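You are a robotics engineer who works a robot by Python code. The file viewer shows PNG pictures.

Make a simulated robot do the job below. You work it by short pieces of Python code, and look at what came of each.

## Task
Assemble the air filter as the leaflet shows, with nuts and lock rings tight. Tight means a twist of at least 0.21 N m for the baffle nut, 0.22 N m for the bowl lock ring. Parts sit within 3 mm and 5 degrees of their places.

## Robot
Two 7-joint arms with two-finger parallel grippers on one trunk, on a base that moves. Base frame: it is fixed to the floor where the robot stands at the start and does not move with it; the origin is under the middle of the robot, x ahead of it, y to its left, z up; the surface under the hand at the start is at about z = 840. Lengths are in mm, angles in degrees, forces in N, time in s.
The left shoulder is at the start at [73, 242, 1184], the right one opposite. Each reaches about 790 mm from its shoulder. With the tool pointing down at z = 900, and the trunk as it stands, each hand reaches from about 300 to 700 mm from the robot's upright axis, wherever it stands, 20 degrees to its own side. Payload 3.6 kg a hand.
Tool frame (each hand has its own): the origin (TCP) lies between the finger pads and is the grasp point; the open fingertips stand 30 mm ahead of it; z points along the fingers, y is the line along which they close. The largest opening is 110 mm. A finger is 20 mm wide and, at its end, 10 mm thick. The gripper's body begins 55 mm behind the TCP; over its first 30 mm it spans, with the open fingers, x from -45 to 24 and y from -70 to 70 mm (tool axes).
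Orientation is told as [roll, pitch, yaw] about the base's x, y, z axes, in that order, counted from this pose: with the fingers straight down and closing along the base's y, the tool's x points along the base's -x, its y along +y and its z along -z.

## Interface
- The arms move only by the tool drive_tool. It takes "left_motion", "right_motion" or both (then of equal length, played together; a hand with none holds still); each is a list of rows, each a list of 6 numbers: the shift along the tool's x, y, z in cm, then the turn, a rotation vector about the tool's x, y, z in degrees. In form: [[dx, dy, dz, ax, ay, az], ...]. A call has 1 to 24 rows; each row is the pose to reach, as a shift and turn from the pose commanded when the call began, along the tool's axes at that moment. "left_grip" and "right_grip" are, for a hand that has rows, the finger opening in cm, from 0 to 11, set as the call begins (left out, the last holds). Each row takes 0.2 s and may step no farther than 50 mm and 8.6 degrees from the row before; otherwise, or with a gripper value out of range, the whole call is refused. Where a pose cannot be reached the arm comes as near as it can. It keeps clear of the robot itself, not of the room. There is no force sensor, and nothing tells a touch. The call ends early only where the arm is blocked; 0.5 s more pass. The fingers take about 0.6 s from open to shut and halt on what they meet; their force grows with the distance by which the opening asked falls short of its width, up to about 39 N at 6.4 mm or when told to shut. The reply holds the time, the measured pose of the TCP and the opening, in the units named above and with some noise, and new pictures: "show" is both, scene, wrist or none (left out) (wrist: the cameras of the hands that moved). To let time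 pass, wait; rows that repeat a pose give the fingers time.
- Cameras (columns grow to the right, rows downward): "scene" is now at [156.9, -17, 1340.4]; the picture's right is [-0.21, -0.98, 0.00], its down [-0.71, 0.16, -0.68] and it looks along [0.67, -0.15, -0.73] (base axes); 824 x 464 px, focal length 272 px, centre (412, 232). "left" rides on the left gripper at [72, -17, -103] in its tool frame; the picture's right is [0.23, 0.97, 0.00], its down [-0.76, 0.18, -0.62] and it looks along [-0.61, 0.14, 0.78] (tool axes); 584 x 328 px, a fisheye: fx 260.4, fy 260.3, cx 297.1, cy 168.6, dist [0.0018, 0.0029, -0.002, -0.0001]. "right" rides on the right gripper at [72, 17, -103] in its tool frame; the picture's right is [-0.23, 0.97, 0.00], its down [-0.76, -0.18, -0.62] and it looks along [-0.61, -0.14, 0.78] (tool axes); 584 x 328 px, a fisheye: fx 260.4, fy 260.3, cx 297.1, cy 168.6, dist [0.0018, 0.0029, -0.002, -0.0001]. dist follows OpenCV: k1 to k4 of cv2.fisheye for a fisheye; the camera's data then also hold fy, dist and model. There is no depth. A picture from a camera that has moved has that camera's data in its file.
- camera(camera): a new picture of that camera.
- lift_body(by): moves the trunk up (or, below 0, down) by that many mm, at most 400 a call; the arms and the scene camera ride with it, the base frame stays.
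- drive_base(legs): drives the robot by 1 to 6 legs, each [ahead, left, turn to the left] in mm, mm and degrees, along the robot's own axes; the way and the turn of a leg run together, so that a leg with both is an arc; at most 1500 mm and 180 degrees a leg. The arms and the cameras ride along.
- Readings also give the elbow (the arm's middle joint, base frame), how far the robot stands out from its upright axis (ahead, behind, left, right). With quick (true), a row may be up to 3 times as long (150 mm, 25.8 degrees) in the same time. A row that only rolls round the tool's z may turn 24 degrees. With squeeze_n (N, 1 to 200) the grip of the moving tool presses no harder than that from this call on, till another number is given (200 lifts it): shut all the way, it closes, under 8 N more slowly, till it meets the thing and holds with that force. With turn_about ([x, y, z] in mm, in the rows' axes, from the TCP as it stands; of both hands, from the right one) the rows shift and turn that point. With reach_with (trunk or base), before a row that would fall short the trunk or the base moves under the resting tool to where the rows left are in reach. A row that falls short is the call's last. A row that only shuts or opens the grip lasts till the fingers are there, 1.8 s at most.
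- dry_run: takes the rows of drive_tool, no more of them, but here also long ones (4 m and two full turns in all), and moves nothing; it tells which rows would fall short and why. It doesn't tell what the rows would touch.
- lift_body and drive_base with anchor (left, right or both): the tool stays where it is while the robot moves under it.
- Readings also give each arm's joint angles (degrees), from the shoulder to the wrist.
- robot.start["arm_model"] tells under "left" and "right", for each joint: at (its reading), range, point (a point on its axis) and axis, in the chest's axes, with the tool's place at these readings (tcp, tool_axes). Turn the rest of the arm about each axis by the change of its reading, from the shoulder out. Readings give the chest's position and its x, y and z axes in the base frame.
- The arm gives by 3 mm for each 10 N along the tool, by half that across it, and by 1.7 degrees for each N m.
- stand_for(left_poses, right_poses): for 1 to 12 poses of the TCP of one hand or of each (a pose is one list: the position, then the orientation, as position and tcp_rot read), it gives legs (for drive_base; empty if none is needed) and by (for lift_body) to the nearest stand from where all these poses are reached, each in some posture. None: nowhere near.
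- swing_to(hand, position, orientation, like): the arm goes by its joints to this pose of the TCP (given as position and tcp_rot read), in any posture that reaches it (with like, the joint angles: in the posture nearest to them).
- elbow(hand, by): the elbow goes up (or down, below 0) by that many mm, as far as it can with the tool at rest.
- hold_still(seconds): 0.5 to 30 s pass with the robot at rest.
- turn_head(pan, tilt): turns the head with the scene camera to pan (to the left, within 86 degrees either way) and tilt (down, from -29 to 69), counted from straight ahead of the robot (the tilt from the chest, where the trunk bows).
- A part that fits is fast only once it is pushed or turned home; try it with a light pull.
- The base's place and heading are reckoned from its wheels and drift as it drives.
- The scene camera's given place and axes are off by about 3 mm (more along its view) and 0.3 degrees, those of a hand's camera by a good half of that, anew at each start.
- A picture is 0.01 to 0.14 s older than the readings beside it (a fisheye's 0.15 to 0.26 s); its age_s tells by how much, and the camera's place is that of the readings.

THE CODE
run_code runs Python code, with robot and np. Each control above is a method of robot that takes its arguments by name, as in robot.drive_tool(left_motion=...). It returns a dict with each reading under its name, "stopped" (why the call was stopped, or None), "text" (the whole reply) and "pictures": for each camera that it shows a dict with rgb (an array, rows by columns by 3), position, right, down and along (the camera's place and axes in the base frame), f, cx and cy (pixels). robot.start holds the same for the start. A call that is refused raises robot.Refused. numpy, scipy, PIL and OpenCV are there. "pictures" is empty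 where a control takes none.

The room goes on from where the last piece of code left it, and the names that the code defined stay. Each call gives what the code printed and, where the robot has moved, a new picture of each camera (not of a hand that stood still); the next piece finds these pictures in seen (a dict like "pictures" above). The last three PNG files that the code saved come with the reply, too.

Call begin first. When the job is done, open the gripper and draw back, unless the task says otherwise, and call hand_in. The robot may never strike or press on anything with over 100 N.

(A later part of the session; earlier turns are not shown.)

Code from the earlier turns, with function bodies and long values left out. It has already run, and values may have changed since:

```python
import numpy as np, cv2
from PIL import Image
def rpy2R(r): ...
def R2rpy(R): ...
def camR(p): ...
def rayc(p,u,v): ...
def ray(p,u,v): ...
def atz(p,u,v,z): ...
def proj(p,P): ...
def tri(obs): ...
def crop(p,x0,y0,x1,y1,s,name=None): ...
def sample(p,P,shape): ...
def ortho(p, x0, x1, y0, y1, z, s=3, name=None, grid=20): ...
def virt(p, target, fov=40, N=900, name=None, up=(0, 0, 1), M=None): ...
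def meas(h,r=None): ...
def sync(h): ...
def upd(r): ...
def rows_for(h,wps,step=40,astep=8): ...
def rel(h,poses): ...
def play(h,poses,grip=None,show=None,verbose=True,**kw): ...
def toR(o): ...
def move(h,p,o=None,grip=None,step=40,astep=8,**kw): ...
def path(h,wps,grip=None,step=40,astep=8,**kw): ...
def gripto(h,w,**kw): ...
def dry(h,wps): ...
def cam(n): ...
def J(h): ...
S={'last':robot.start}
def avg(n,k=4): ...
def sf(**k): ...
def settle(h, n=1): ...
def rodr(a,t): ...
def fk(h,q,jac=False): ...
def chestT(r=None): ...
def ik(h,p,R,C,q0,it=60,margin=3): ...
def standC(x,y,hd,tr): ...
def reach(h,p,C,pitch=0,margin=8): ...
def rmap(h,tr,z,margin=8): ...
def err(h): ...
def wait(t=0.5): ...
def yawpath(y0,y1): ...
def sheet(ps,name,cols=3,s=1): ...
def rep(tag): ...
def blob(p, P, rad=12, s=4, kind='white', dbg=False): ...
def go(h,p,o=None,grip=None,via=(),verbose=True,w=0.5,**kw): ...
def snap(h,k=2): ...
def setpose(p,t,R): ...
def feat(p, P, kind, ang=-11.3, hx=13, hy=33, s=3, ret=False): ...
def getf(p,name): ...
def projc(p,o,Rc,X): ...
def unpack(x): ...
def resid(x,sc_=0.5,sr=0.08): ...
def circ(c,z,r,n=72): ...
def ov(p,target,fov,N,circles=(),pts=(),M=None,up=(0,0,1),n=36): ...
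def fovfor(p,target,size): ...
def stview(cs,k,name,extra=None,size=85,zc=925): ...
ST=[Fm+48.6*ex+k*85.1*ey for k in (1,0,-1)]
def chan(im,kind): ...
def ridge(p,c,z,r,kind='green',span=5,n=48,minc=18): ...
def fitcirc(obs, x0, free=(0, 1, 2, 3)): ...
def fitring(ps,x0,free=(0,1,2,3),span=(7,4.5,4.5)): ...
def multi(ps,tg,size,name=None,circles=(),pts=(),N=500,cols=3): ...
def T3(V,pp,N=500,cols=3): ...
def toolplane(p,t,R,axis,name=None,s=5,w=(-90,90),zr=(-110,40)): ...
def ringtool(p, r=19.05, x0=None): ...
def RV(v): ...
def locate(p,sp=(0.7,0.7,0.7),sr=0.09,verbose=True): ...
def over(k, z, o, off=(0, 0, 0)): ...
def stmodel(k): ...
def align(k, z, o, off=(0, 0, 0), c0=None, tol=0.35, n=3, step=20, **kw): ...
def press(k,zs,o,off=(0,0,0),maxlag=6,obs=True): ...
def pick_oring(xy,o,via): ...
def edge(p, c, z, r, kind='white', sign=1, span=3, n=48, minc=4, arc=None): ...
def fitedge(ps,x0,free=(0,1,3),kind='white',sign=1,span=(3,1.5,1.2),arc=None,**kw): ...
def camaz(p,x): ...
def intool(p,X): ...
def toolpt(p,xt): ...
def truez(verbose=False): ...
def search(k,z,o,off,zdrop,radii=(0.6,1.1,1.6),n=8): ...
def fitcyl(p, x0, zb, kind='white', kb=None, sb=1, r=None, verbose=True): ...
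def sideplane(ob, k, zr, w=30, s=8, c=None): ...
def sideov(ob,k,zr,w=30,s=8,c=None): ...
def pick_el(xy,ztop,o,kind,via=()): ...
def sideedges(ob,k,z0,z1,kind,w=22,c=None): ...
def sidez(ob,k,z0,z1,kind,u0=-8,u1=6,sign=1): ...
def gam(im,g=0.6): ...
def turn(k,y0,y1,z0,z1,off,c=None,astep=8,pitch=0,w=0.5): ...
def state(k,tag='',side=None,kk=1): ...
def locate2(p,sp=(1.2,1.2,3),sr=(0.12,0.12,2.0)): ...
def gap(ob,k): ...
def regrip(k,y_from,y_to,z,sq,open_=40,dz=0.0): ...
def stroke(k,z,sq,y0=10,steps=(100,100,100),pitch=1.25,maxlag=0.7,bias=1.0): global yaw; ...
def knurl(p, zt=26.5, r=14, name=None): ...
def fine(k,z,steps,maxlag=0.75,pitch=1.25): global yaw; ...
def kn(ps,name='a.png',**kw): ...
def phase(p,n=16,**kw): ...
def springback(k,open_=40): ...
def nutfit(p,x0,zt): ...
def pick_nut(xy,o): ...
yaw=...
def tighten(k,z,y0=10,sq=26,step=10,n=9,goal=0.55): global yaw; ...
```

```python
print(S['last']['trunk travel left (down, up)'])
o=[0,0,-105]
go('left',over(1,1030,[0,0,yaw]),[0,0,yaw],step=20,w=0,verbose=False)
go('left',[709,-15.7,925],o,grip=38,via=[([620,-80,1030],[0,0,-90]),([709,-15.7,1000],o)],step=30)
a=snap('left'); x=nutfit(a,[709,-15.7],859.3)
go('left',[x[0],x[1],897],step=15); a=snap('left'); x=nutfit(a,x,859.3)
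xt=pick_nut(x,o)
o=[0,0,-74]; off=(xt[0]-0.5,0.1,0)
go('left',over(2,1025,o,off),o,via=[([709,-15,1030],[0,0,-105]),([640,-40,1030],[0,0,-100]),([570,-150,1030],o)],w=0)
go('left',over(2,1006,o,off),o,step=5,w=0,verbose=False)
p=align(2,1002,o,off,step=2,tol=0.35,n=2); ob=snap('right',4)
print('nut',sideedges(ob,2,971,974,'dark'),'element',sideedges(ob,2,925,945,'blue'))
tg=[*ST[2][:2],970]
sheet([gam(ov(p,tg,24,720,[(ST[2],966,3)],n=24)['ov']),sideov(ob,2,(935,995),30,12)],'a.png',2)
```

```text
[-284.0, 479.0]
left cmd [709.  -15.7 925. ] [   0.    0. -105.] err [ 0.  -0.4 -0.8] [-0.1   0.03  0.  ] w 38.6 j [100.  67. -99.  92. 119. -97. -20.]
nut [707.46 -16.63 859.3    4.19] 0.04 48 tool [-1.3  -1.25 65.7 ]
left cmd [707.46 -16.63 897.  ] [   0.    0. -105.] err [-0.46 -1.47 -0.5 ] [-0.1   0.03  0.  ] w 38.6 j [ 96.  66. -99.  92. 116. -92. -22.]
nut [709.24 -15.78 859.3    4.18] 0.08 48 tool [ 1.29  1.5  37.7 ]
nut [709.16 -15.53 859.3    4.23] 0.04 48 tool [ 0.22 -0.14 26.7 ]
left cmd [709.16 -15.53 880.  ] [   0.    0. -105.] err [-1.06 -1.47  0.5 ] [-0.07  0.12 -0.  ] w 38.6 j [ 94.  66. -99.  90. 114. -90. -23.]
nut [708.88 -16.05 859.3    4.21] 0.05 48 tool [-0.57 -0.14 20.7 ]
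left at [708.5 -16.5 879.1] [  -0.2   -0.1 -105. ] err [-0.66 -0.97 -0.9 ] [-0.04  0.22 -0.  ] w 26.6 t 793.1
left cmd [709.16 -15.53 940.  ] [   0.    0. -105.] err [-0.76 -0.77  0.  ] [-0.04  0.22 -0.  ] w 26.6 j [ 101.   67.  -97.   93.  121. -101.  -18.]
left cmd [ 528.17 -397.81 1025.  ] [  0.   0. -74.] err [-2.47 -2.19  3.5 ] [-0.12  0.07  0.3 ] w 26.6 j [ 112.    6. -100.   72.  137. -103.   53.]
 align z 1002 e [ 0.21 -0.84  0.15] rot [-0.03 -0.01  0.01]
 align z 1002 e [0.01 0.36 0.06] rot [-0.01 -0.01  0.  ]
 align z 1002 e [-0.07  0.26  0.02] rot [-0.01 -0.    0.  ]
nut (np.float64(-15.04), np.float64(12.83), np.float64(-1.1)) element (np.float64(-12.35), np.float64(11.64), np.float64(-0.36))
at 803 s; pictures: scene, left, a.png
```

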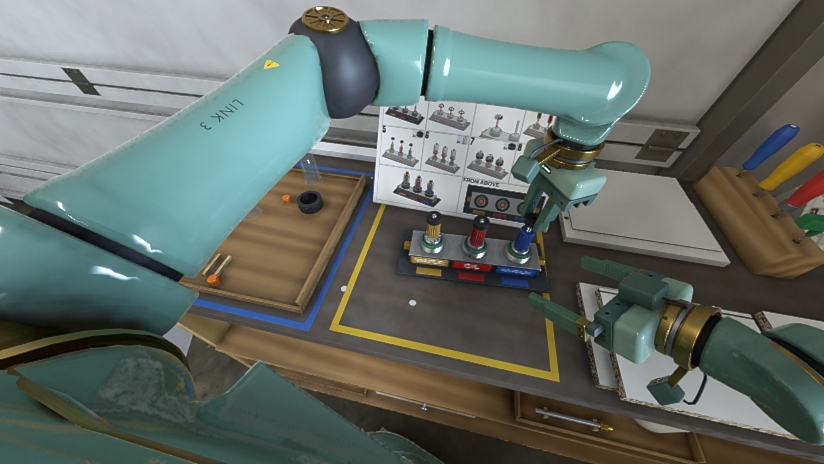

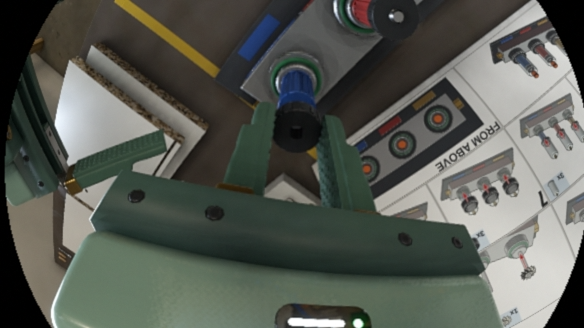

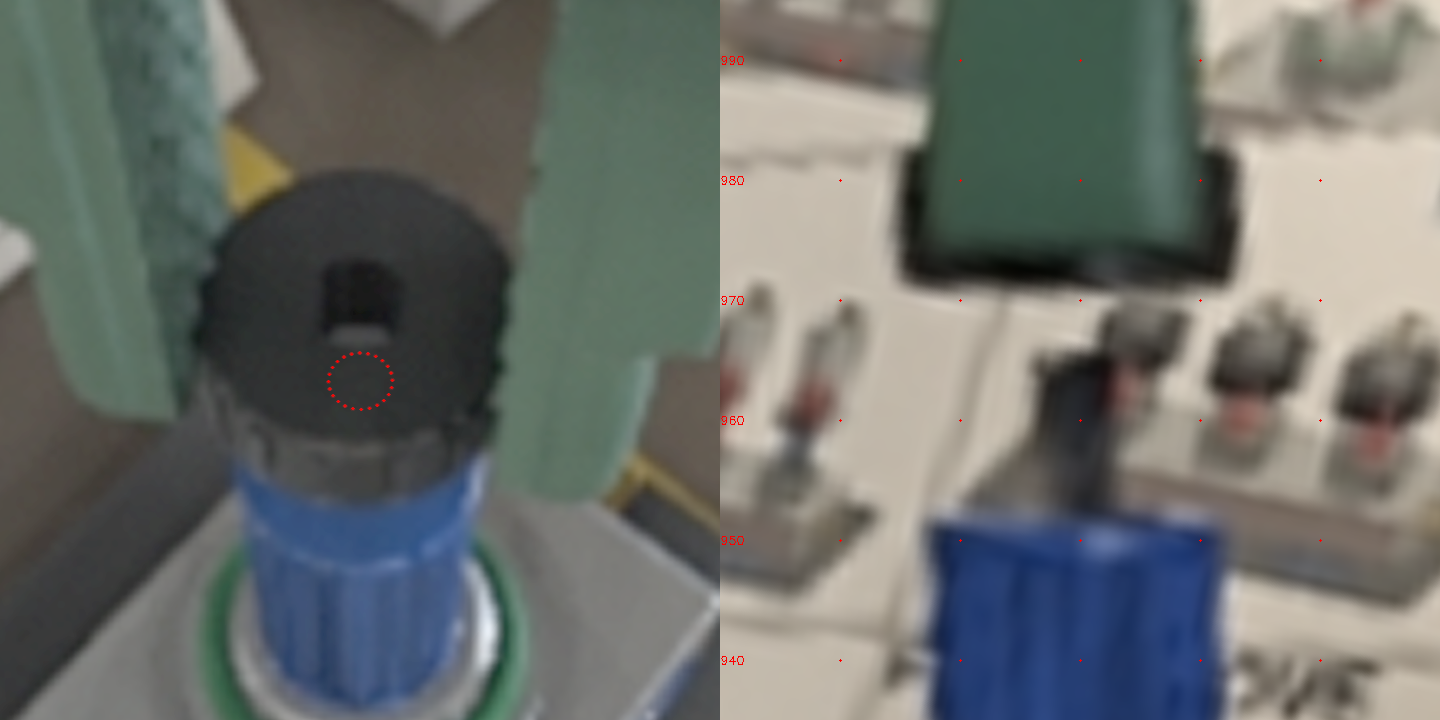

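```python
off=(-0.75,0.3,0)
L,Rr=press(2,[999,997,995,993,991,989,987,985],o,off,maxlag=2.3)
sheet([sideov(q,2,(940,1000),22,8) for q in Rr[-4:]],'a.png',4)
dry('left',[(over(2,987,[0,0,y_]),[0,0,y_]) for y_ in (-140,-215,-290)])
dry('left',[(over(2,987,[0,0,y_]),[0,0,y_]) for y_ in (-30,10)])
```

```text
z 999 true z 1000.6 read z 1000.2 e [-0.19 -0.06  1.57] rot [-0.02  0.    0.01] w 26.6
 z 997 true z 998.1 read z 997.5 e [-0.23  0.08  1.1 ] rot [-0.01  0.    0.  ] w 26.6
 z 995 true z 996.4 read z 995.2 e [-0.5   0.05  1.42] rot [-0.01  0.01  0.  ] w 26.6
 z 993 true z 994.1 read z 993.0 e [-0.38  0.11  1.13] rot [-0.01  0.01  0.  ] w 26.6
 z 991 true z 992.5 read z 991.2 e [-0.47  0.03  1.5 ] rot [-0.01  0.01  0.  ] w 26.6
 z 989 true z 989.0 read z 988.9 e [-0.05  0.36 -0.  ] rot [-0. -0.  0.] w 26.6
 z 987 true z 988.1 read z 988.9 e [-0.03  0.06  1.06] rot [-0.01 -0.    0.  ] w 26.6
 z 985 true z 987.3 read z 988.9 e [-0.16 -0.25  2.3 ] rot [-0.02  0.    0.01] w 26.6
every row is in reach
every row is in reach
at 812 s; pictures: scene, left, a.png
```

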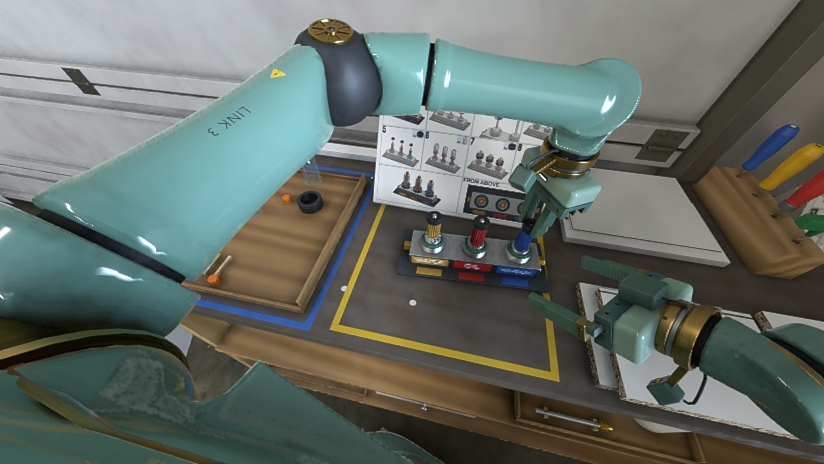

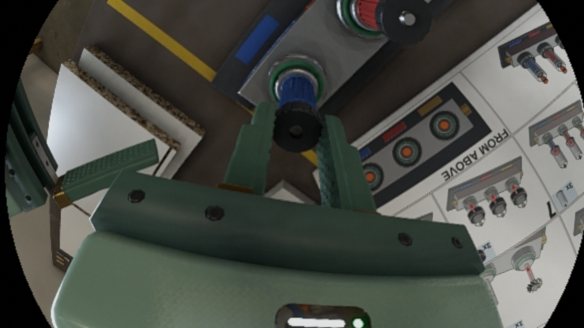

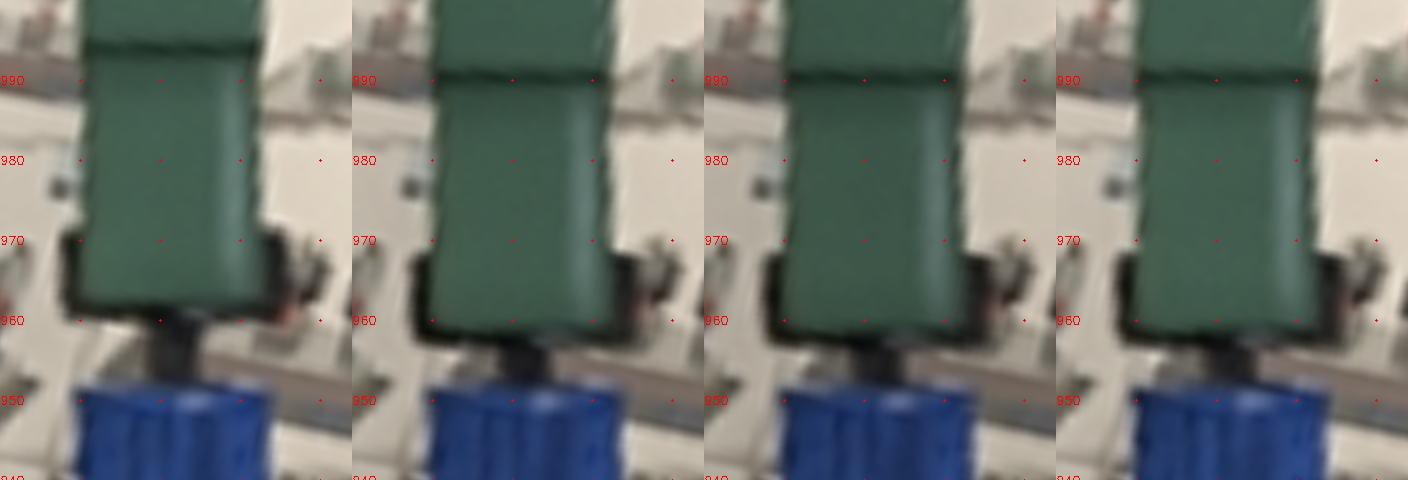

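```python
S['c']=np.zeros(3); yaw=-74; z=986.8
go('left',over(2,z,o,off),o,verbose=False)
for dy in (60,75,80):
    turn(2,yaw,yaw-dy,z,z-dy/360*1.25,off); yaw-=dy; z-=dy/360*1.25
    if S['stop']: break
    state(2)
z=987.2; OO=[]
for st_ in [(150,150)]*4:
    if S['stop']: break
    O,z=stroke(2,z,8,steps=st_); OO+=O
sheet([sideov(q,2,(940,980),22,5) for p,q in OO],'a.png',8)
```

```text
yaw -134.0 cmdz 986.6 nf 1 vis [-0.47 -0.61  1.91] rot [-0.01  0.01  1.68] | read [-1.06 -0.24  2.11] lag 0.10 w 26.6 j7 -1.9
 yaw 151.0 cmdz 986.3 nf 1 vis [-0.11  0.22  1.69] rot [0.02 0.01 0.27] | read [-1.36  0.21  2.07] lag -0.00 w 26.6 j7 -70.5
 yaw 71.0 cmdz 986.1 nf 1 vis [-0.54  0.39  1.36] rot [ 0.01  0.01 -0.64] | read [0.5  1.02 2.85] lag 0.10 w 26.6 j7 -143.0
 regrip nf 4 d [ 0.21 -0.49 -0.6   0.02 -0.   -0.07]
 yaw -140.0 cmdz 985.7 nf 0 vis [0. 0. 0.] rot [0. 0. 0.] | read [-1.26 -1.19  1.32] lag -0.10 w 27.2 j7 -7.0
   gap (np.float64(951.6), np.float64(955.2), np.float64(3.6))
 yaw 70.0 cmdz 985.2 nf 1 vis [-0.83 -0.07  0.64] rot [-0.    0.02  0.53] | read [-0.66 -1.29  0.24] lag 0.10 w 26.6 j7 -143.3
   gap (np.float64(951.4), np.float64(954.8), np.float64(3.4))
 regrip nf 4 d [-0.24 -0.45 -0.29  0.04  0.03  0.02]
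 yaw -140.0 cmdz 984.6 nf 0 vis [0. 0. 0.] rot [0. 0. 0.] | read [0.14 0.91 1.26] lag -0.40 w 27.6 j7 -7.3
   gap (np.float64(952.5), np.float64(955.0), np.float64(2.5))
 yaw 70.0 cmdz 984.1 nf 1 vis [-0.5   0.2   0.91] rot [ 0.    0.01 -0.24] | read [-0.46 -0.49  1.08] lag 0.00 w 27.4 j7 -142.8
   gap (np.float64(952.2), np.float64(954.5), np.float64(2.2))
 regrip nf 4 d [ 0.33  0.31 -0.08  0.09  0.   -0.04]
 yaw -140.0 cmdz 983.6 nf 0 vis [0. 0. 0.] rot [0. 0. 0.] | read [-1.56 -0.89  0.5 ] lag -0.50 w 27.7 j7 -7.8
   gap (np.float64(952.1), np.float64(954.0), np.float64(1.9))
 yaw 70.0 cmdz 983.1 nf 1 vis [-0.35  0.28  0.94] rot [ 0.01  0.01 -0.49] | read [-0.46 -0.29  0.13] lag -0.30 w 27.7 j7 -144.6
   gap (np.float64(952.2), np.float64(951.4), np.float64(-0.9))
 regrip nf 4 d [ 0.13  0.15 -0.22  0.08  0.01 -0.15]
 yaw -140.0 cmdz 982.6 nf 0 vis [0. 0. 0.] rot [0. 0. 0.] | read [-0.06  0.01  1.45] lag -0.30 w 26.6 j7 -6.9
   gap (np.float64(952.4), np.float64(951.9), np.float64(-0.5))
 yaw 70.0 cmdz 982.0 nf 1 vis [-0.46  0.22  0.94] rot [ 0.01  0.01 -0.32] | read [-0.86 -0.69  0.47] lag -0.10 w 26.6 j7 -142.5
   gap (np.float64(952.0), np.float64(951.5), np.float64(-0.5))
at 906 s; pictures: scene, left, a.png
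```

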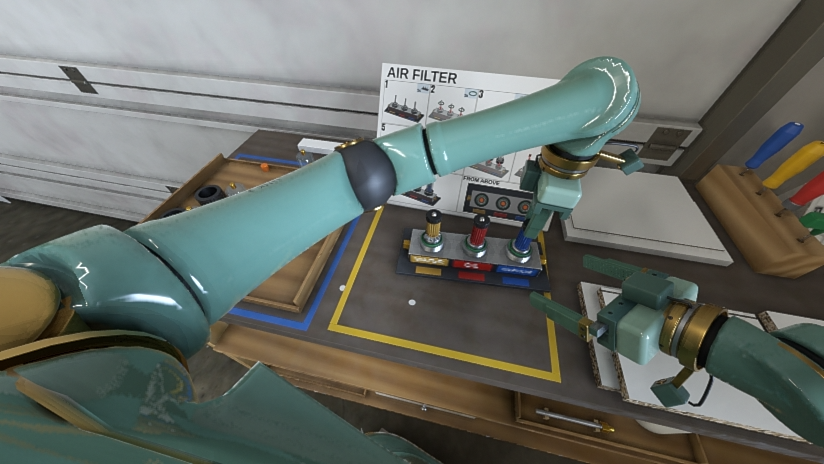

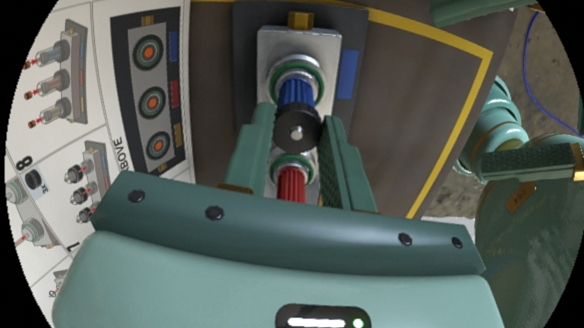

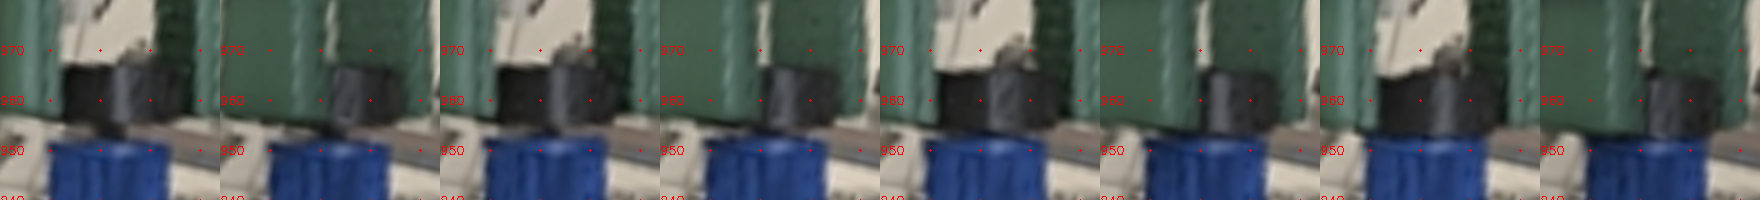

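```python
T_=tighten(2,984.0,y0=25,sq=32,step=10,n=8,goal=0.65)
```

```text
regrip nf 4 d [-0.52  0.03 -0.25  0.05  0.04  0.02]
gripped yaw 25.0 cmdz 984.0 nf 4 vis [ 0.04  0.58 -0.36] rot [ 0.14  0.04 -0.  ] | read [-0.46  0.71 -1.  ] lag -0.10 w 27.0 j7 140.1
 yaw 15.0 cmdz 984.0 nf 4 vis [ 0.13  0.35 -0.39] rot [ 0.16  0.05 -0.04] | read [-0.46  0.61 -1.  ] lag 0.00 w 27.0 j7 131.6
 yaw 5.0 cmdz 984.0 nf 4 vis [ 0.04  0.29 -0.26] rot [0.14 0.03 0.05] | read [-0.46  0.51 -1.1 ] lag 0.00 w 27.0 j7 123.1
 yaw -5.0 cmdz 984.0 nf 4 vis [ 0.01  0.21 -0.38] rot [0.13 0.03 0.17] | read [-0.46  0.51 -1.1 ] lag 0.20 w 27.0 j7 113.9
 yaw -15.0 cmdz 984.0 nf 4 vis [ 0.11  0.1  -0.42] rot [0.14 0.03 0.33] | read [-0.46  0.41 -1.1 ] lag 0.40 w 27.0 j7 105.5
 yaw -25.0 cmdz 984.0 nf 3 vis [ 0.13  0.11 -0.67] rot [ 0.1  -0.02  0.49] | read [-0.46  0.31 -1.1 ] lag 0.30 w 27.0 j7 97.0
 yaw -35.0 cmdz 984.0 nf 1 vis [ 0.05  0.1  -0.02] rot [ 0.   -0.   -0.25] | read [-0.56  0.31 -1.1 ] lag 0.10 w 27.0 j7 88.0
 yaw -45.0 cmdz 984.0 nf 1 vis [ 0.07 -0.02  0.04] rot [-0.   -0.    0.01] | read [-0.66  0.31 -1.1 ] lag 0.30 w 27.0 j7 79.4
 yaw -55.0 cmdz 984.0 nf 1 vis [-0.6   0.25 -0.37] rot [ 0.01  0.01 -0.32] | read [-0.66 -0.19 -0.2 ] lag 0.40 w 27.3 j7 70.6
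[np.float64(-4.8), np.float64(-4.3), np.float64(-4.4), np.float64(-4.3), np.float64(-3.7), np.float64(-4.0), np.float64(-4.0), np.float64(-3.9), np.float64(-10.8)]
springback vis 0.67 (-0.32 -> -0.99) read 0.60  => 0.39 Nm [-0.6   0.25 -0.37] [ 0.1   0.4  -0.42]
at 930 s; pictures: scene, left, a.png
```

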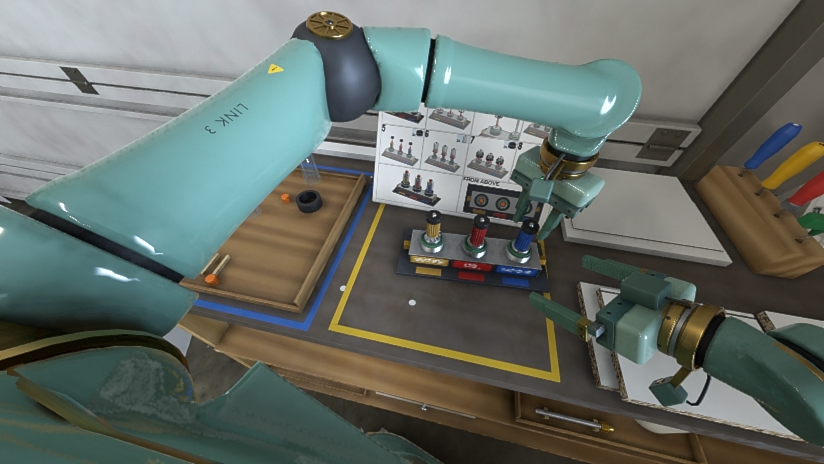

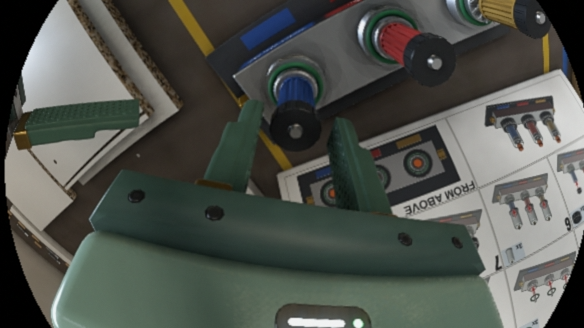

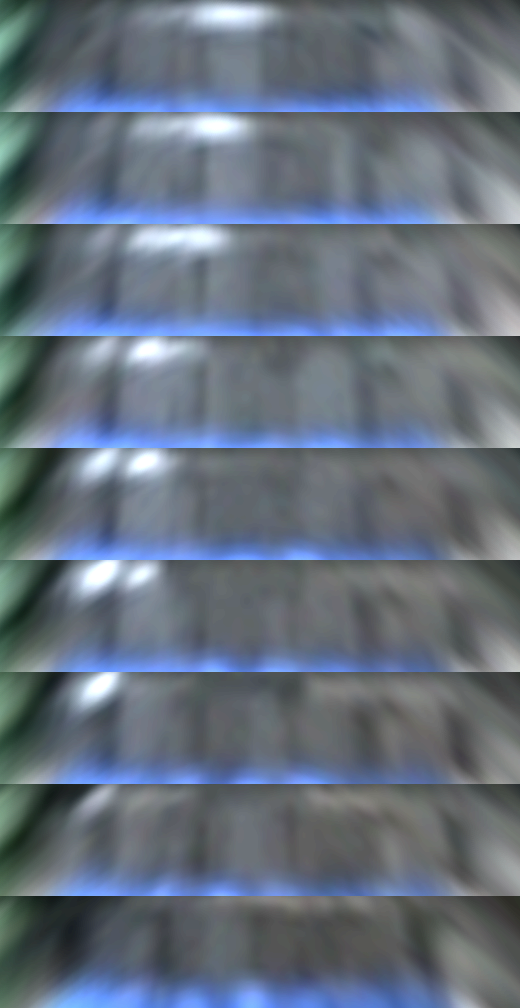

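```python
T_=tighten(2,984.0,y0=25,sq=32,step=8,n=6,goal=0.65)
go('left',over(2,1030,[0,0,yaw]),[0,0,yaw],step=20,w=0,verbose=False)
yaw=-20
go('left',over(0,984,[0,0,yaw]),[0,0,yaw],via=[(over(0,1030,[0,0,yaw]),[0,0,yaw])],step=20)
T_=tighten(0,984.0,y0=-15,sq=32,step=8,n=6,goal=0.65)
```

```text
regrip nf 4 d [ 0.42  1.19 -0.13  0.1   0.02 -0.1 ]
gripped yaw 25.0 cmdz 984.0 nf 4 vis [ 0.16  0.47 -0.57] rot [ 0.1   0.03 -0.08] | read [1.24 0.21 0.4 ] lag -0.10 w 27.3 j7 139.7
 yaw 17.0 cmdz 984.0 nf 4 vis [-0.23  0.26 -0.5 ] rot [0.1  0.03 0.55] | read [-0.96  1.21  1.2 ] lag 0.50 w 27.1 j7 133.6
 yaw 9.0 cmdz 984.0 nf 4 vis [-0.49  0.13 -0.74] rot [0.11 0.01 0.42] | read [-1.26  1.21  1.2 ] lag 0.30 w 27.0 j7 126.8
 yaw 1.0 cmdz 984.0 nf 4 vis [ 0.2  -0.13 -1.55] rot [ 0.07 -0.01  0.16] | read [-0.66  1.31  1.1 ] lag 0.10 w 26.8 j7 119.8
 yaw -7.0 cmdz 984.0 nf 4 vis [-0.74  0.05 -1.14] rot [0.11 0.04 0.31] | read [-0.96 -0.19  0.9 ] lag 0.10 w 26.1 j7 113.0
 yaw -15.0 cmdz 984.0 nf 4 vis [-0.82  0.36 -0.43] rot [0.16 0.06 0.39] | read [-0.76 -0.29  0.8 ] lag 0.30 w 26.1 j7 106.1
 yaw -23.0 cmdz 984.0 nf 3 vis [-0.66  0.4  -0.85] rot [ 0.1  -0.    0.48] | read [-0.56 -0.29  0.8 ] lag 0.30 w 26.2 j7 99.2
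[np.float64(-0.3), np.float64(-5.2), np.float64(10.6), np.float64(3.7), np.float64(-5.4), np.float64(-5.3), np.float64(-6.0)]
springback vis 0.64 (0.48 -> -0.16) read 0.40  => 0.38 Nm [-0.65  0.42 -0.9 ] [ 0.36  0.99 -0.87]
left cmd [ 560.47 -231.63  984.  ] [  0.   0. -20.] err [-0.77  0.83  0.2 ] [ 0.06 -0.13 -0.1 ] w 40.7 j [ 120.   36. -114.  106.  129.  -89.  102.]
 regrip nf 3 d [-0.19  0.36 -0.66  0.08 -0.01 -0.12]
gripped yaw -15.0 cmdz 984.0 nf 3 vis [ 0.35  0.23 -0.53] rot [ 0.05 -0.02 -0.22] | read [-0.57  0.23  0.2 ] lag -0.20 w 26.3 j7 106.2
 yaw -23.0 cmdz 984.0 nf 3 vis [ 0.26 -0.72  0.57] rot [-0.01 -0.01  0.78] | read [-0.57  0.33  0.2 ] lag 0.60 w 26.3 j7 99.6
 yaw -31.0 cmdz 984.0 nf 3 vis [-0.04 -0.59  0.44] rot [ 0.01 -0.    0.6 ] | read [-0.57  0.13  0.2 ] lag 0.40 w 26.3 j7 92.2
[np.float64(-0.9), np.float64(-3.6), np.float64(-4.2)]
springback vis 0.72 (0.60 -> -0.12) read 0.70  => 0.43 Nm [-0.04 -0.59  0.46] [-0.62  0.07  1.17]
at 956 s; pictures: scene, left, a.png
```

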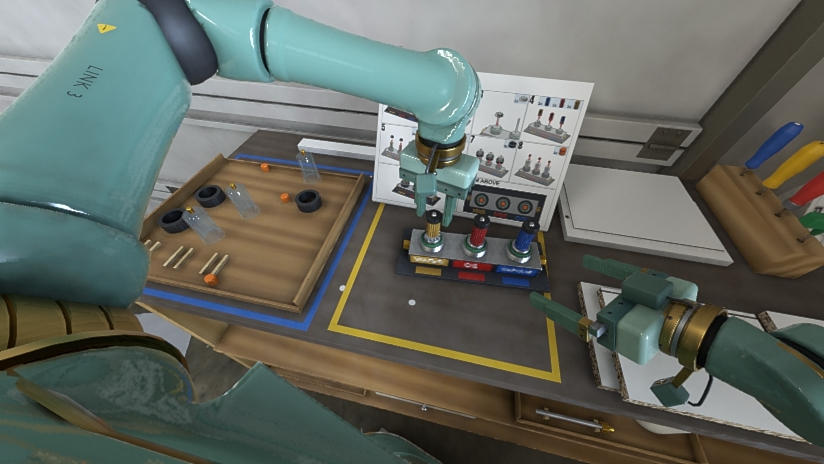

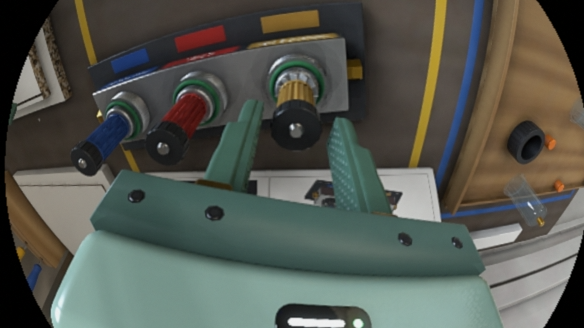

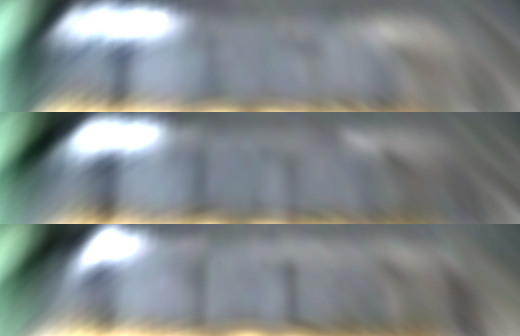

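```python
print(S['last']['trunk travel left (down, up)'])
o=[0,0,-105]
go('left',over(0,1030,[0,0,yaw]),[0,0,yaw],step=20,w=0,verbose=False)
go('left',[624,243,990],o,grip=60,via=[([600,-50,1030],[0,0,-60]),([624,243,1030],o)],step=35)
a=snap('left')
go('left',[624,243,915],o,step=20); a2=snap('left')
c0=[624,243]
V=multi([a,a2],[624,243,895],125,circles=[(c0,938.5,4.8),(c0,926,19),(c0,848.5,22.5)],cols=2,N=850)
sheet([v['ov'] for v in V],'a.png',2)
```

```text
[-280.0, 484.0]
left cmd [624. 243. 990.] [   0.    0. -105.] err [ 2.2 -0.2  0.3] [-0.15 -0.17  0.  ] w 60.1 j [ 128.  109. -105.  103.  131. -130.  -34.]
left cmd [624. 243. 915.] [   0.    0. -105.] err [ 1.2 -0.5 -0.5] [-0.24 -0.14  0.  ] w 60.1 j [ 131.  112. -119.  102.  116. -113.  -45.]
at 964 s; pictures: scene, left, a.png
```

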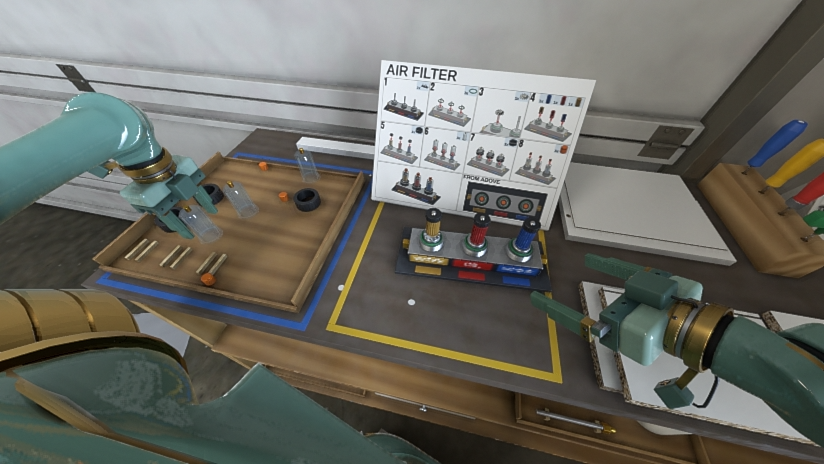

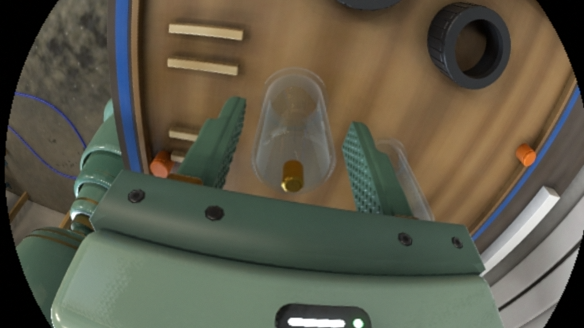

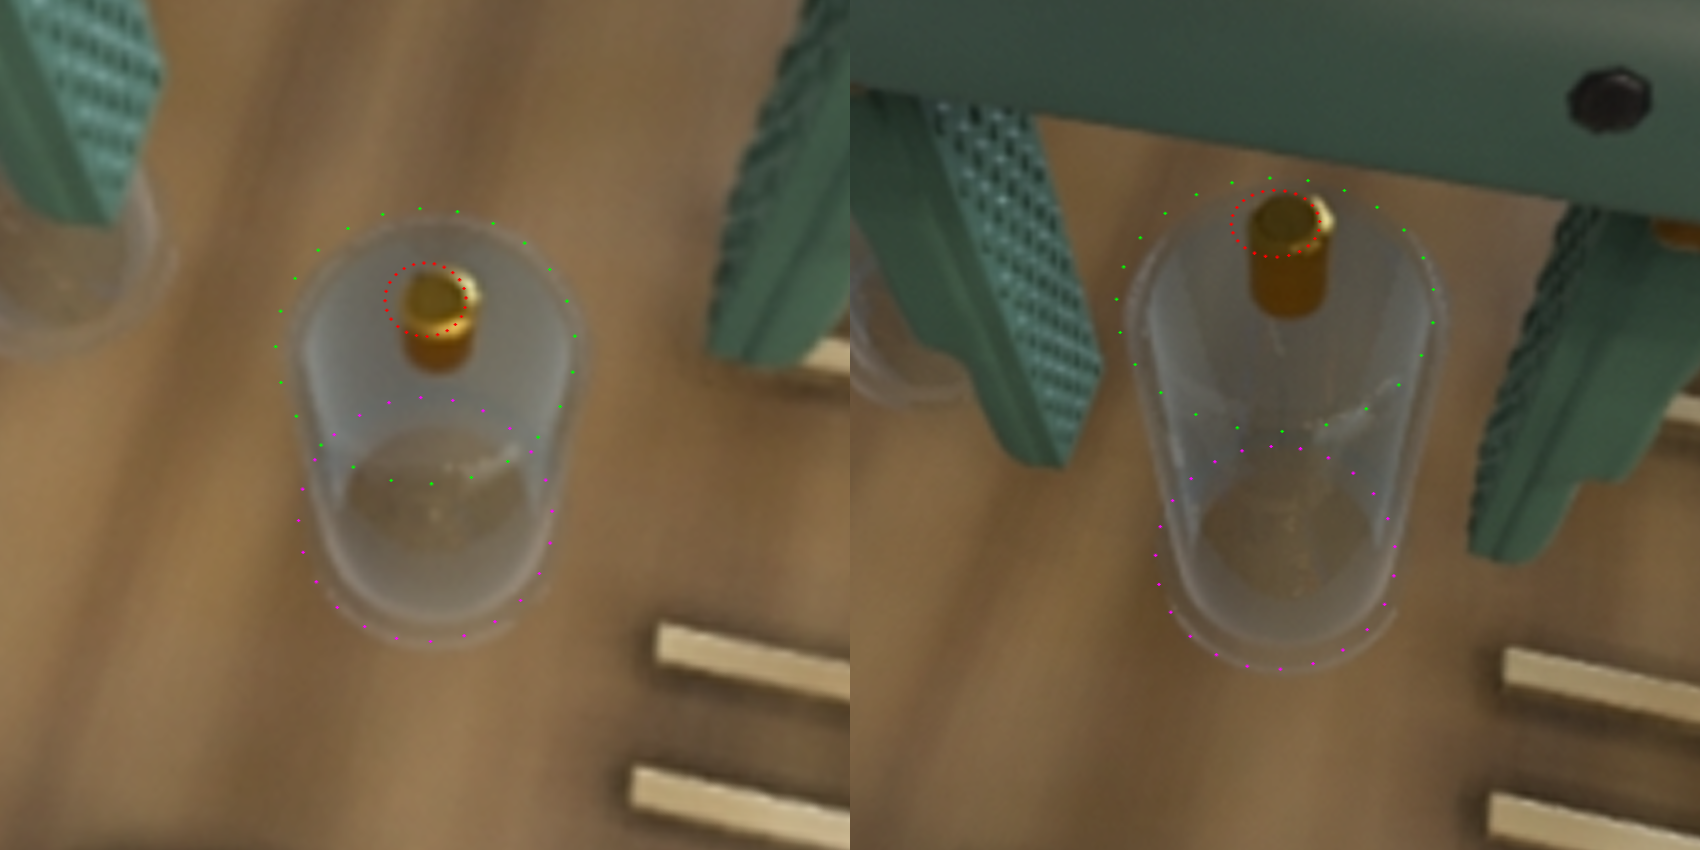

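```python
def nipple(p,x0,zt=938.5):
    # centroid-based place of the brass nipple (silhouette from z top-12 to top)
    v=virt(p,[x0[0],x0[1],zt-5],fovfor(p,[x0[0],x0[1],zt],36),240); im=v['rgb'].astype(float)
    f=(im[...,0]-im[...,2])/(im.sum(2)+30); m=(f>0.22).astype(np.uint8); m=cv2.morphologyEx(m,cv2.MORPH_CLOSE,np.ones((9,9)))
    n,lab,st,ce=cv2.connectedComponentsWithStats(m); k=1+np.argmin([np.hypot(*(ce[i]-120))+(500 if st[i,4]<800 else 0) for i in range(1,n)])
    X=atz(v,*ce[k],zt-5.2); return X,st[k,4],v
for q in (a,a2): X,ar,v=nipple(q,[623,243]); print(X,ar,intool(q,X))
go('left',[622.9,243.6,915],o,step=3); a3=snap('left'); X,ar,v=nipple(a3,[623,243]); print(X,ar,intool(a3,X))
gripto('left',0,squeeze_n=15); wait(1)
go('left',[622.9,243.6,1060],step=25,w=0)
o=[0,0,-49.5]; off=(0,0,0)
go('left',over(0,1060,o,off),o,via=[([600,100,1065],[0,0,-80]),([570,-100,1065],o)],w=0)
go('left',over(0,1042,o,off),o,step=5,w=0,verbose=False)
p=align(0,1037,o,off,step=2,tol=0.5,n=1); ob=snap('right',4)
tg=[*ST[0][:2],1000]
sheet([gam(ov(p,tg,50,800,[(ST[0],963,13.9),(ST[0],970.5,23)],n=24)['ov'],0.8),sideov(ob,0,(930,1030),50,8)],'a.png',2)
```

```text
[622.5  243.77 933.3 ] 3469 [ 0.36 -1.65 56.7 ]
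[622.53 243.6  933.3 ] 4256 [  0.2   -1.58 -18.3 ]
left cmd [622.9 243.6 915. ] [   0.    0. -105.] err [ 0.6 -0.8  0.7] [-0.15 -0.17  0.  ] w 60.1 j [ 131.  112. -119.  102.  116. -113.  -44.]
[622.79 244.28 933.3 ] 4145 [  0.62  -0.28 -18.3 ]
left at [623.4 243.1 915.8] [   0.1   -0.2 -105. ] err [ 0.5 -0.5  0.8] [-0.22 -0.04  0.  ] w 39.3 t 966.3
left cmd [ 622.9  243.6 1060. ] [   0.    0. -105.] err [2.6 0.7 0. ] [-0.22 -0.04  0.  ] w 39.3 j [ 119.  105.  -88.  100.  147. -145.  -22.]
left cmd [ 560.47 -231.63 1060.  ] [  0.    0.  -49.5] err [0.13 0.93 0.2 ] [-0.08 -0.07  0.1 ] w 39.3 j [ 109.   38.  -87.  104.  140. -120.   88.]
 align z 1037 e [ 0.69 -0.27  0.53] rot [-0.02 -0.03  0.06]
 align z 1037 e [-0.19  0.25  0.55] rot [-0.01 -0.01  0.06]
at 977 s; pictures: scene, left, a.png
```

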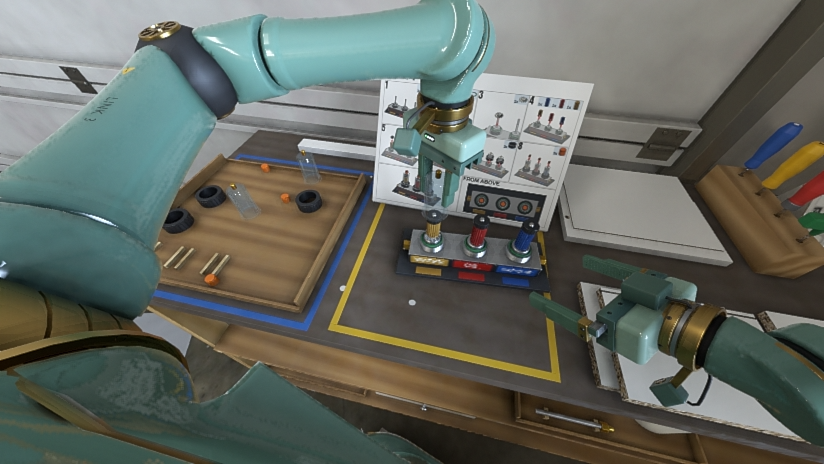

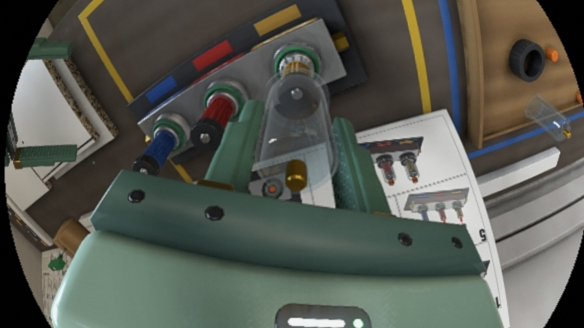

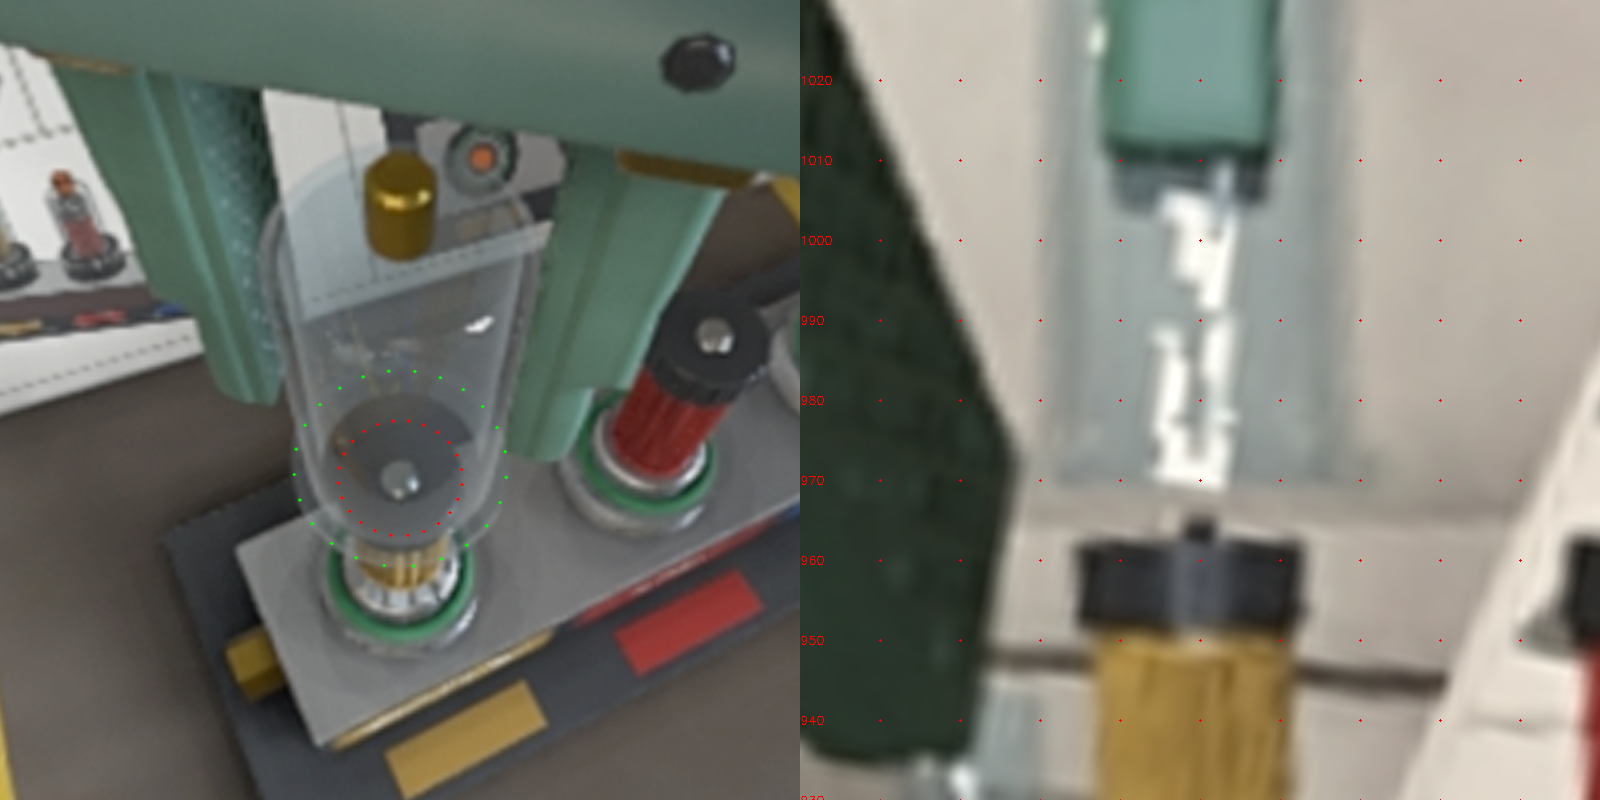

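```python
off=(-0.3,0,0)
L,Rr=press(0,[1030,1020,1000,985,980,976,973,971,969,967,965,963,961],o,off,maxlag=2.5)
sheet([sideov(q,0,(875,1000),32,6) for q in Rr[-4:]],'a.png',4)
```

```text
z 1030 true z 1029.9 read z 1030.1 e [-0.08  0.42 -0.06] rot [ 0.04 -0.03  0.08] w 39.3
 z 1020 true z 1020.5 read z 1020.4 e [0.52 0.18 0.52] rot [ 0.04 -0.05  0.09] w 39.3
 z 1000 true z 1000.0 read z 1000.9 e [-0.49  0.44 -0.01] rot [ 0.06 -0.01  0.09] w 39.3
 z 985 true z 984.4 read z 984.0 e [-0.64  0.34 -0.64] rot [ 0.05 -0.01  0.09] w 39.3
 z 980 true z 980.1 read z 979.6 e [-0.6  -0.14  0.06] rot [ 0.04 -0.01  0.1 ] w 39.3
 z 976 true z 975.3 read z 975.8 e [-0.47  0.4  -0.75] rot [ 0.07 -0.01  0.09] w 39.3
 z 973 true z 972.6 read z 974.2 e [-0.07  0.18 -0.4 ] rot [ 0.06 -0.03  0.1 ] w 39.3
 z 971 true z 969.9 read z 969.5 e [-0.61 -0.02 -1.06] rot [ 0.04 -0.01  0.09] w 39.3
 z 969 true z 968.4 read z 968.3 e [-0.13  0.68 -0.61] rot [ 0.07 -0.02  0.1 ] w 39.3
 z 967 true z 966.7 read z 966.4 e [-0.72  0.38 -0.34] rot [ 0.07 -0.01  0.09] w 39.3
 z 965 true z 966.2 read z 966.0 e [-0.49  0.27  1.24] rot [ 0.06 -0.01  0.09] w 39.3
 z 963 true z 966.1 read z 965.9 e [-0.4   0.05  3.09] rot [ 0.05 -0.01  0.08] w 39.3
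at 992 s; pictures: scene, left, a.png
```

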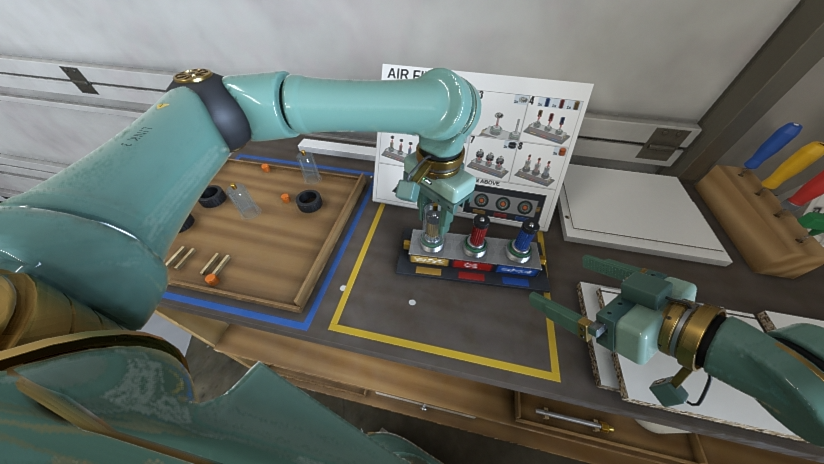

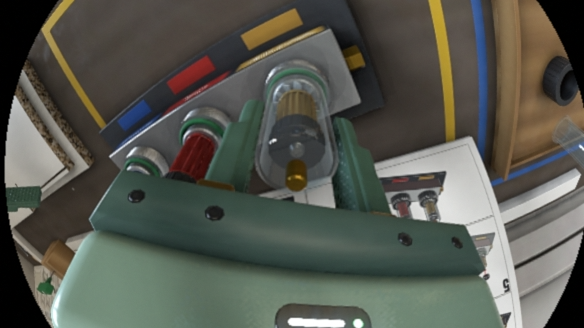

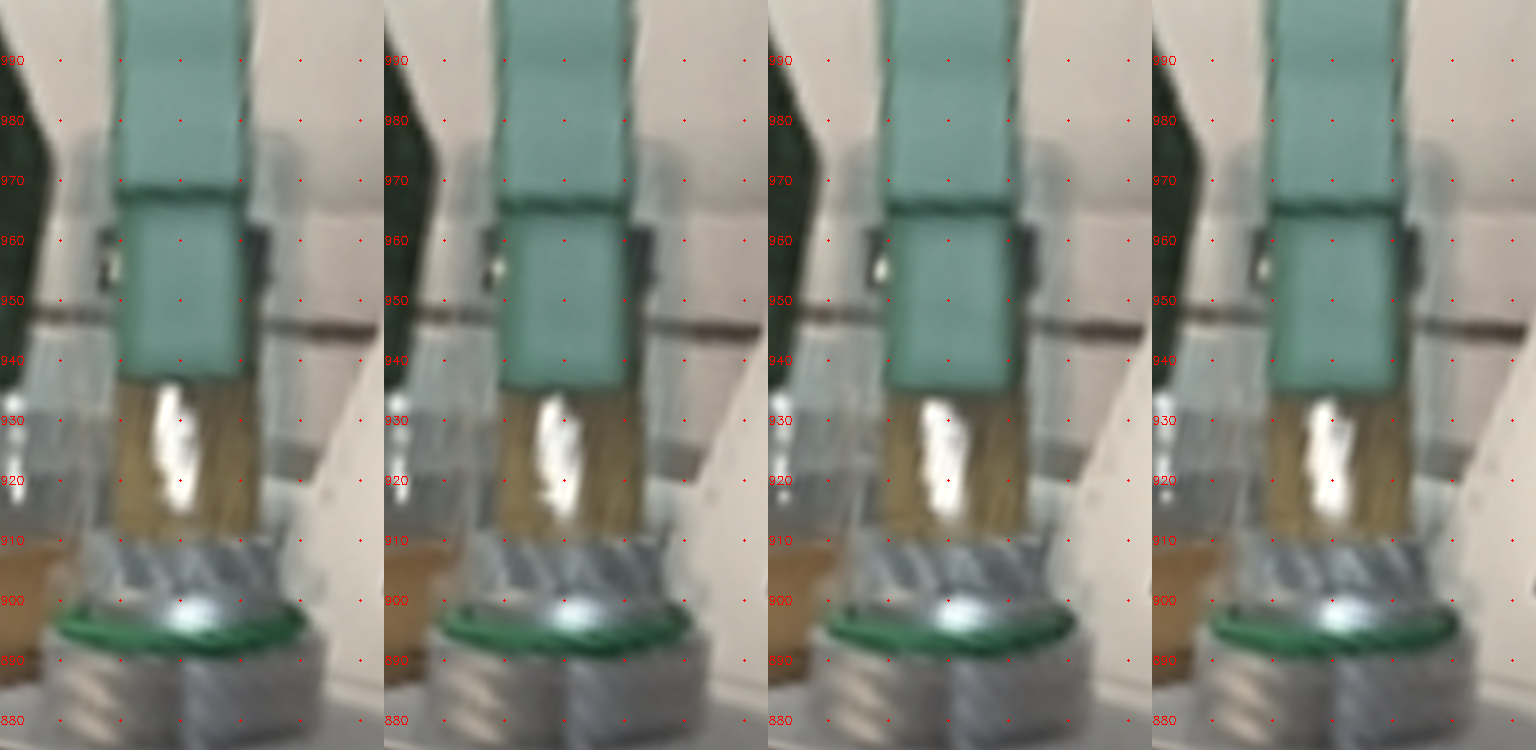

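```python
go('left',over(0,965.8,o,off)+S['c'],o,step=3,verbose=False,w=0)
gripto('left',60); wait(0.5)
go('left',over(0,1045,o),o,step=20,w=0)
ob=snap('right',3); Image.fromarray(sideov(ob,0,(870,1000),45,7)).save('b.png')
def pick_bowl(xy,o,via):
    go('left',[xy[0],xy[1],985],o,grip=60,via=via,step=35); a=snap('left'); X,ar,v=nipple(a,xy); print(X,ar,intool(a,X))
    if np.hypot(*(X[:2]-xy))>6 or not 2500<ar<5000: print('odd'); return False
    go('left',[X[0],X[1],925],o,step=20,w=0,verbose=False)
    go('left',[X[0],X[1],915],o,step=4); a=snap('left'); X,ar,v=nipple(a,X); xt=intool(a,X); print(X,ar,xt)
    d=xt[:2]-[0.6,0]
    if np.abs(d).max()>0.6:
        go('left',S['left'][0]+0.7*toR(o)[:,:2]@d,o,step=3); a=snap('left'); X,ar,v=nipple(a,X); xt=intool(a,X); print(X,ar,xt)
    Image.fromarray(ov(a,[X[0],X[1],895],55,700,[(X,848.5,23)],n=24)['ov']).save('a.png')
    S['xt']=xt
    gripto('left',0,squeeze_n=15); wait(1)
    go('left',[X[0],X[1],1070],step=25,w=0); return True
pick_bowl([693.5,187],[0,0,-105],[([600,-50,1045],[0,0,-80]),([693.5,187,1030],[0,0,-105])])
```

```text
left at [ 560.4 -231.3  966.8] [  0.1  -0.1 -49.5] err [ 0.68 -0.12  1.  ] [-0.01 -0.14  0.  ] w 60.4 t 993.5
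left cmd [ 560.47 -231.63 1045.  ] [  0.    0.  -49.5] err [-0.67 -1.27 -1.  ] [-0.23 -0.2   0.2 ] w 60.4 j [ 108.   38.  -88.  105.  138. -117.   87.]
left cmd [693.5 187.  985. ] [   0.    0. -105.] err [0.3 0.1 1.3] [ 0.19 -0.05 -0.2 ] w 60.4 j [  85.   93.  -75.   92.  127. -111.  -40.]
[694.69 187.91 933.3 ] 3491 [ 1.19  0.92 51.7 ]
left cmd [694.69 187.91 915.  ] [   0.    0. -105.] err [-1.49  0.09 -0.5 ] [ 0.1  -0.03 -0.2 ] w 60.4 j [ 78.  91. -80.  90. 118. -94. -48.]
[693.84 188.06 933.3 ] 4234 [ -0.08  -0.86 -18.3 ]
left cmd [693.99 187.61 915.  ] [   0.    0. -105.] err [-1.29  1.09 -0.8 ] [ 0.19 -0.05 -0.2 ] w 60.4 j [ 78.  92. -80.  90. 118. -94. -48.]
[694.84 187.74 933.3 ] 4176 [  0.34   0.79 -18.3 ]
left at [692.9 189.2 914.3] [  -0.2    0.1 -105.2] err [-1.09  1.59 -0.7 ] [ 0.15  0.17 -0.2 ] w 39.6 t 1004.8
left cmd [ 694.84  187.74 1070.  ] [   0.    0. -105.] err [-0.54  0.26  1.7 ] [ 0.12  0.07 -0.2 ] w 39.6 j [  88.   90.  -61.   88.  142. -138.  -24.]
at 1008 s; pictures: scene, left, b.png, a.png
```

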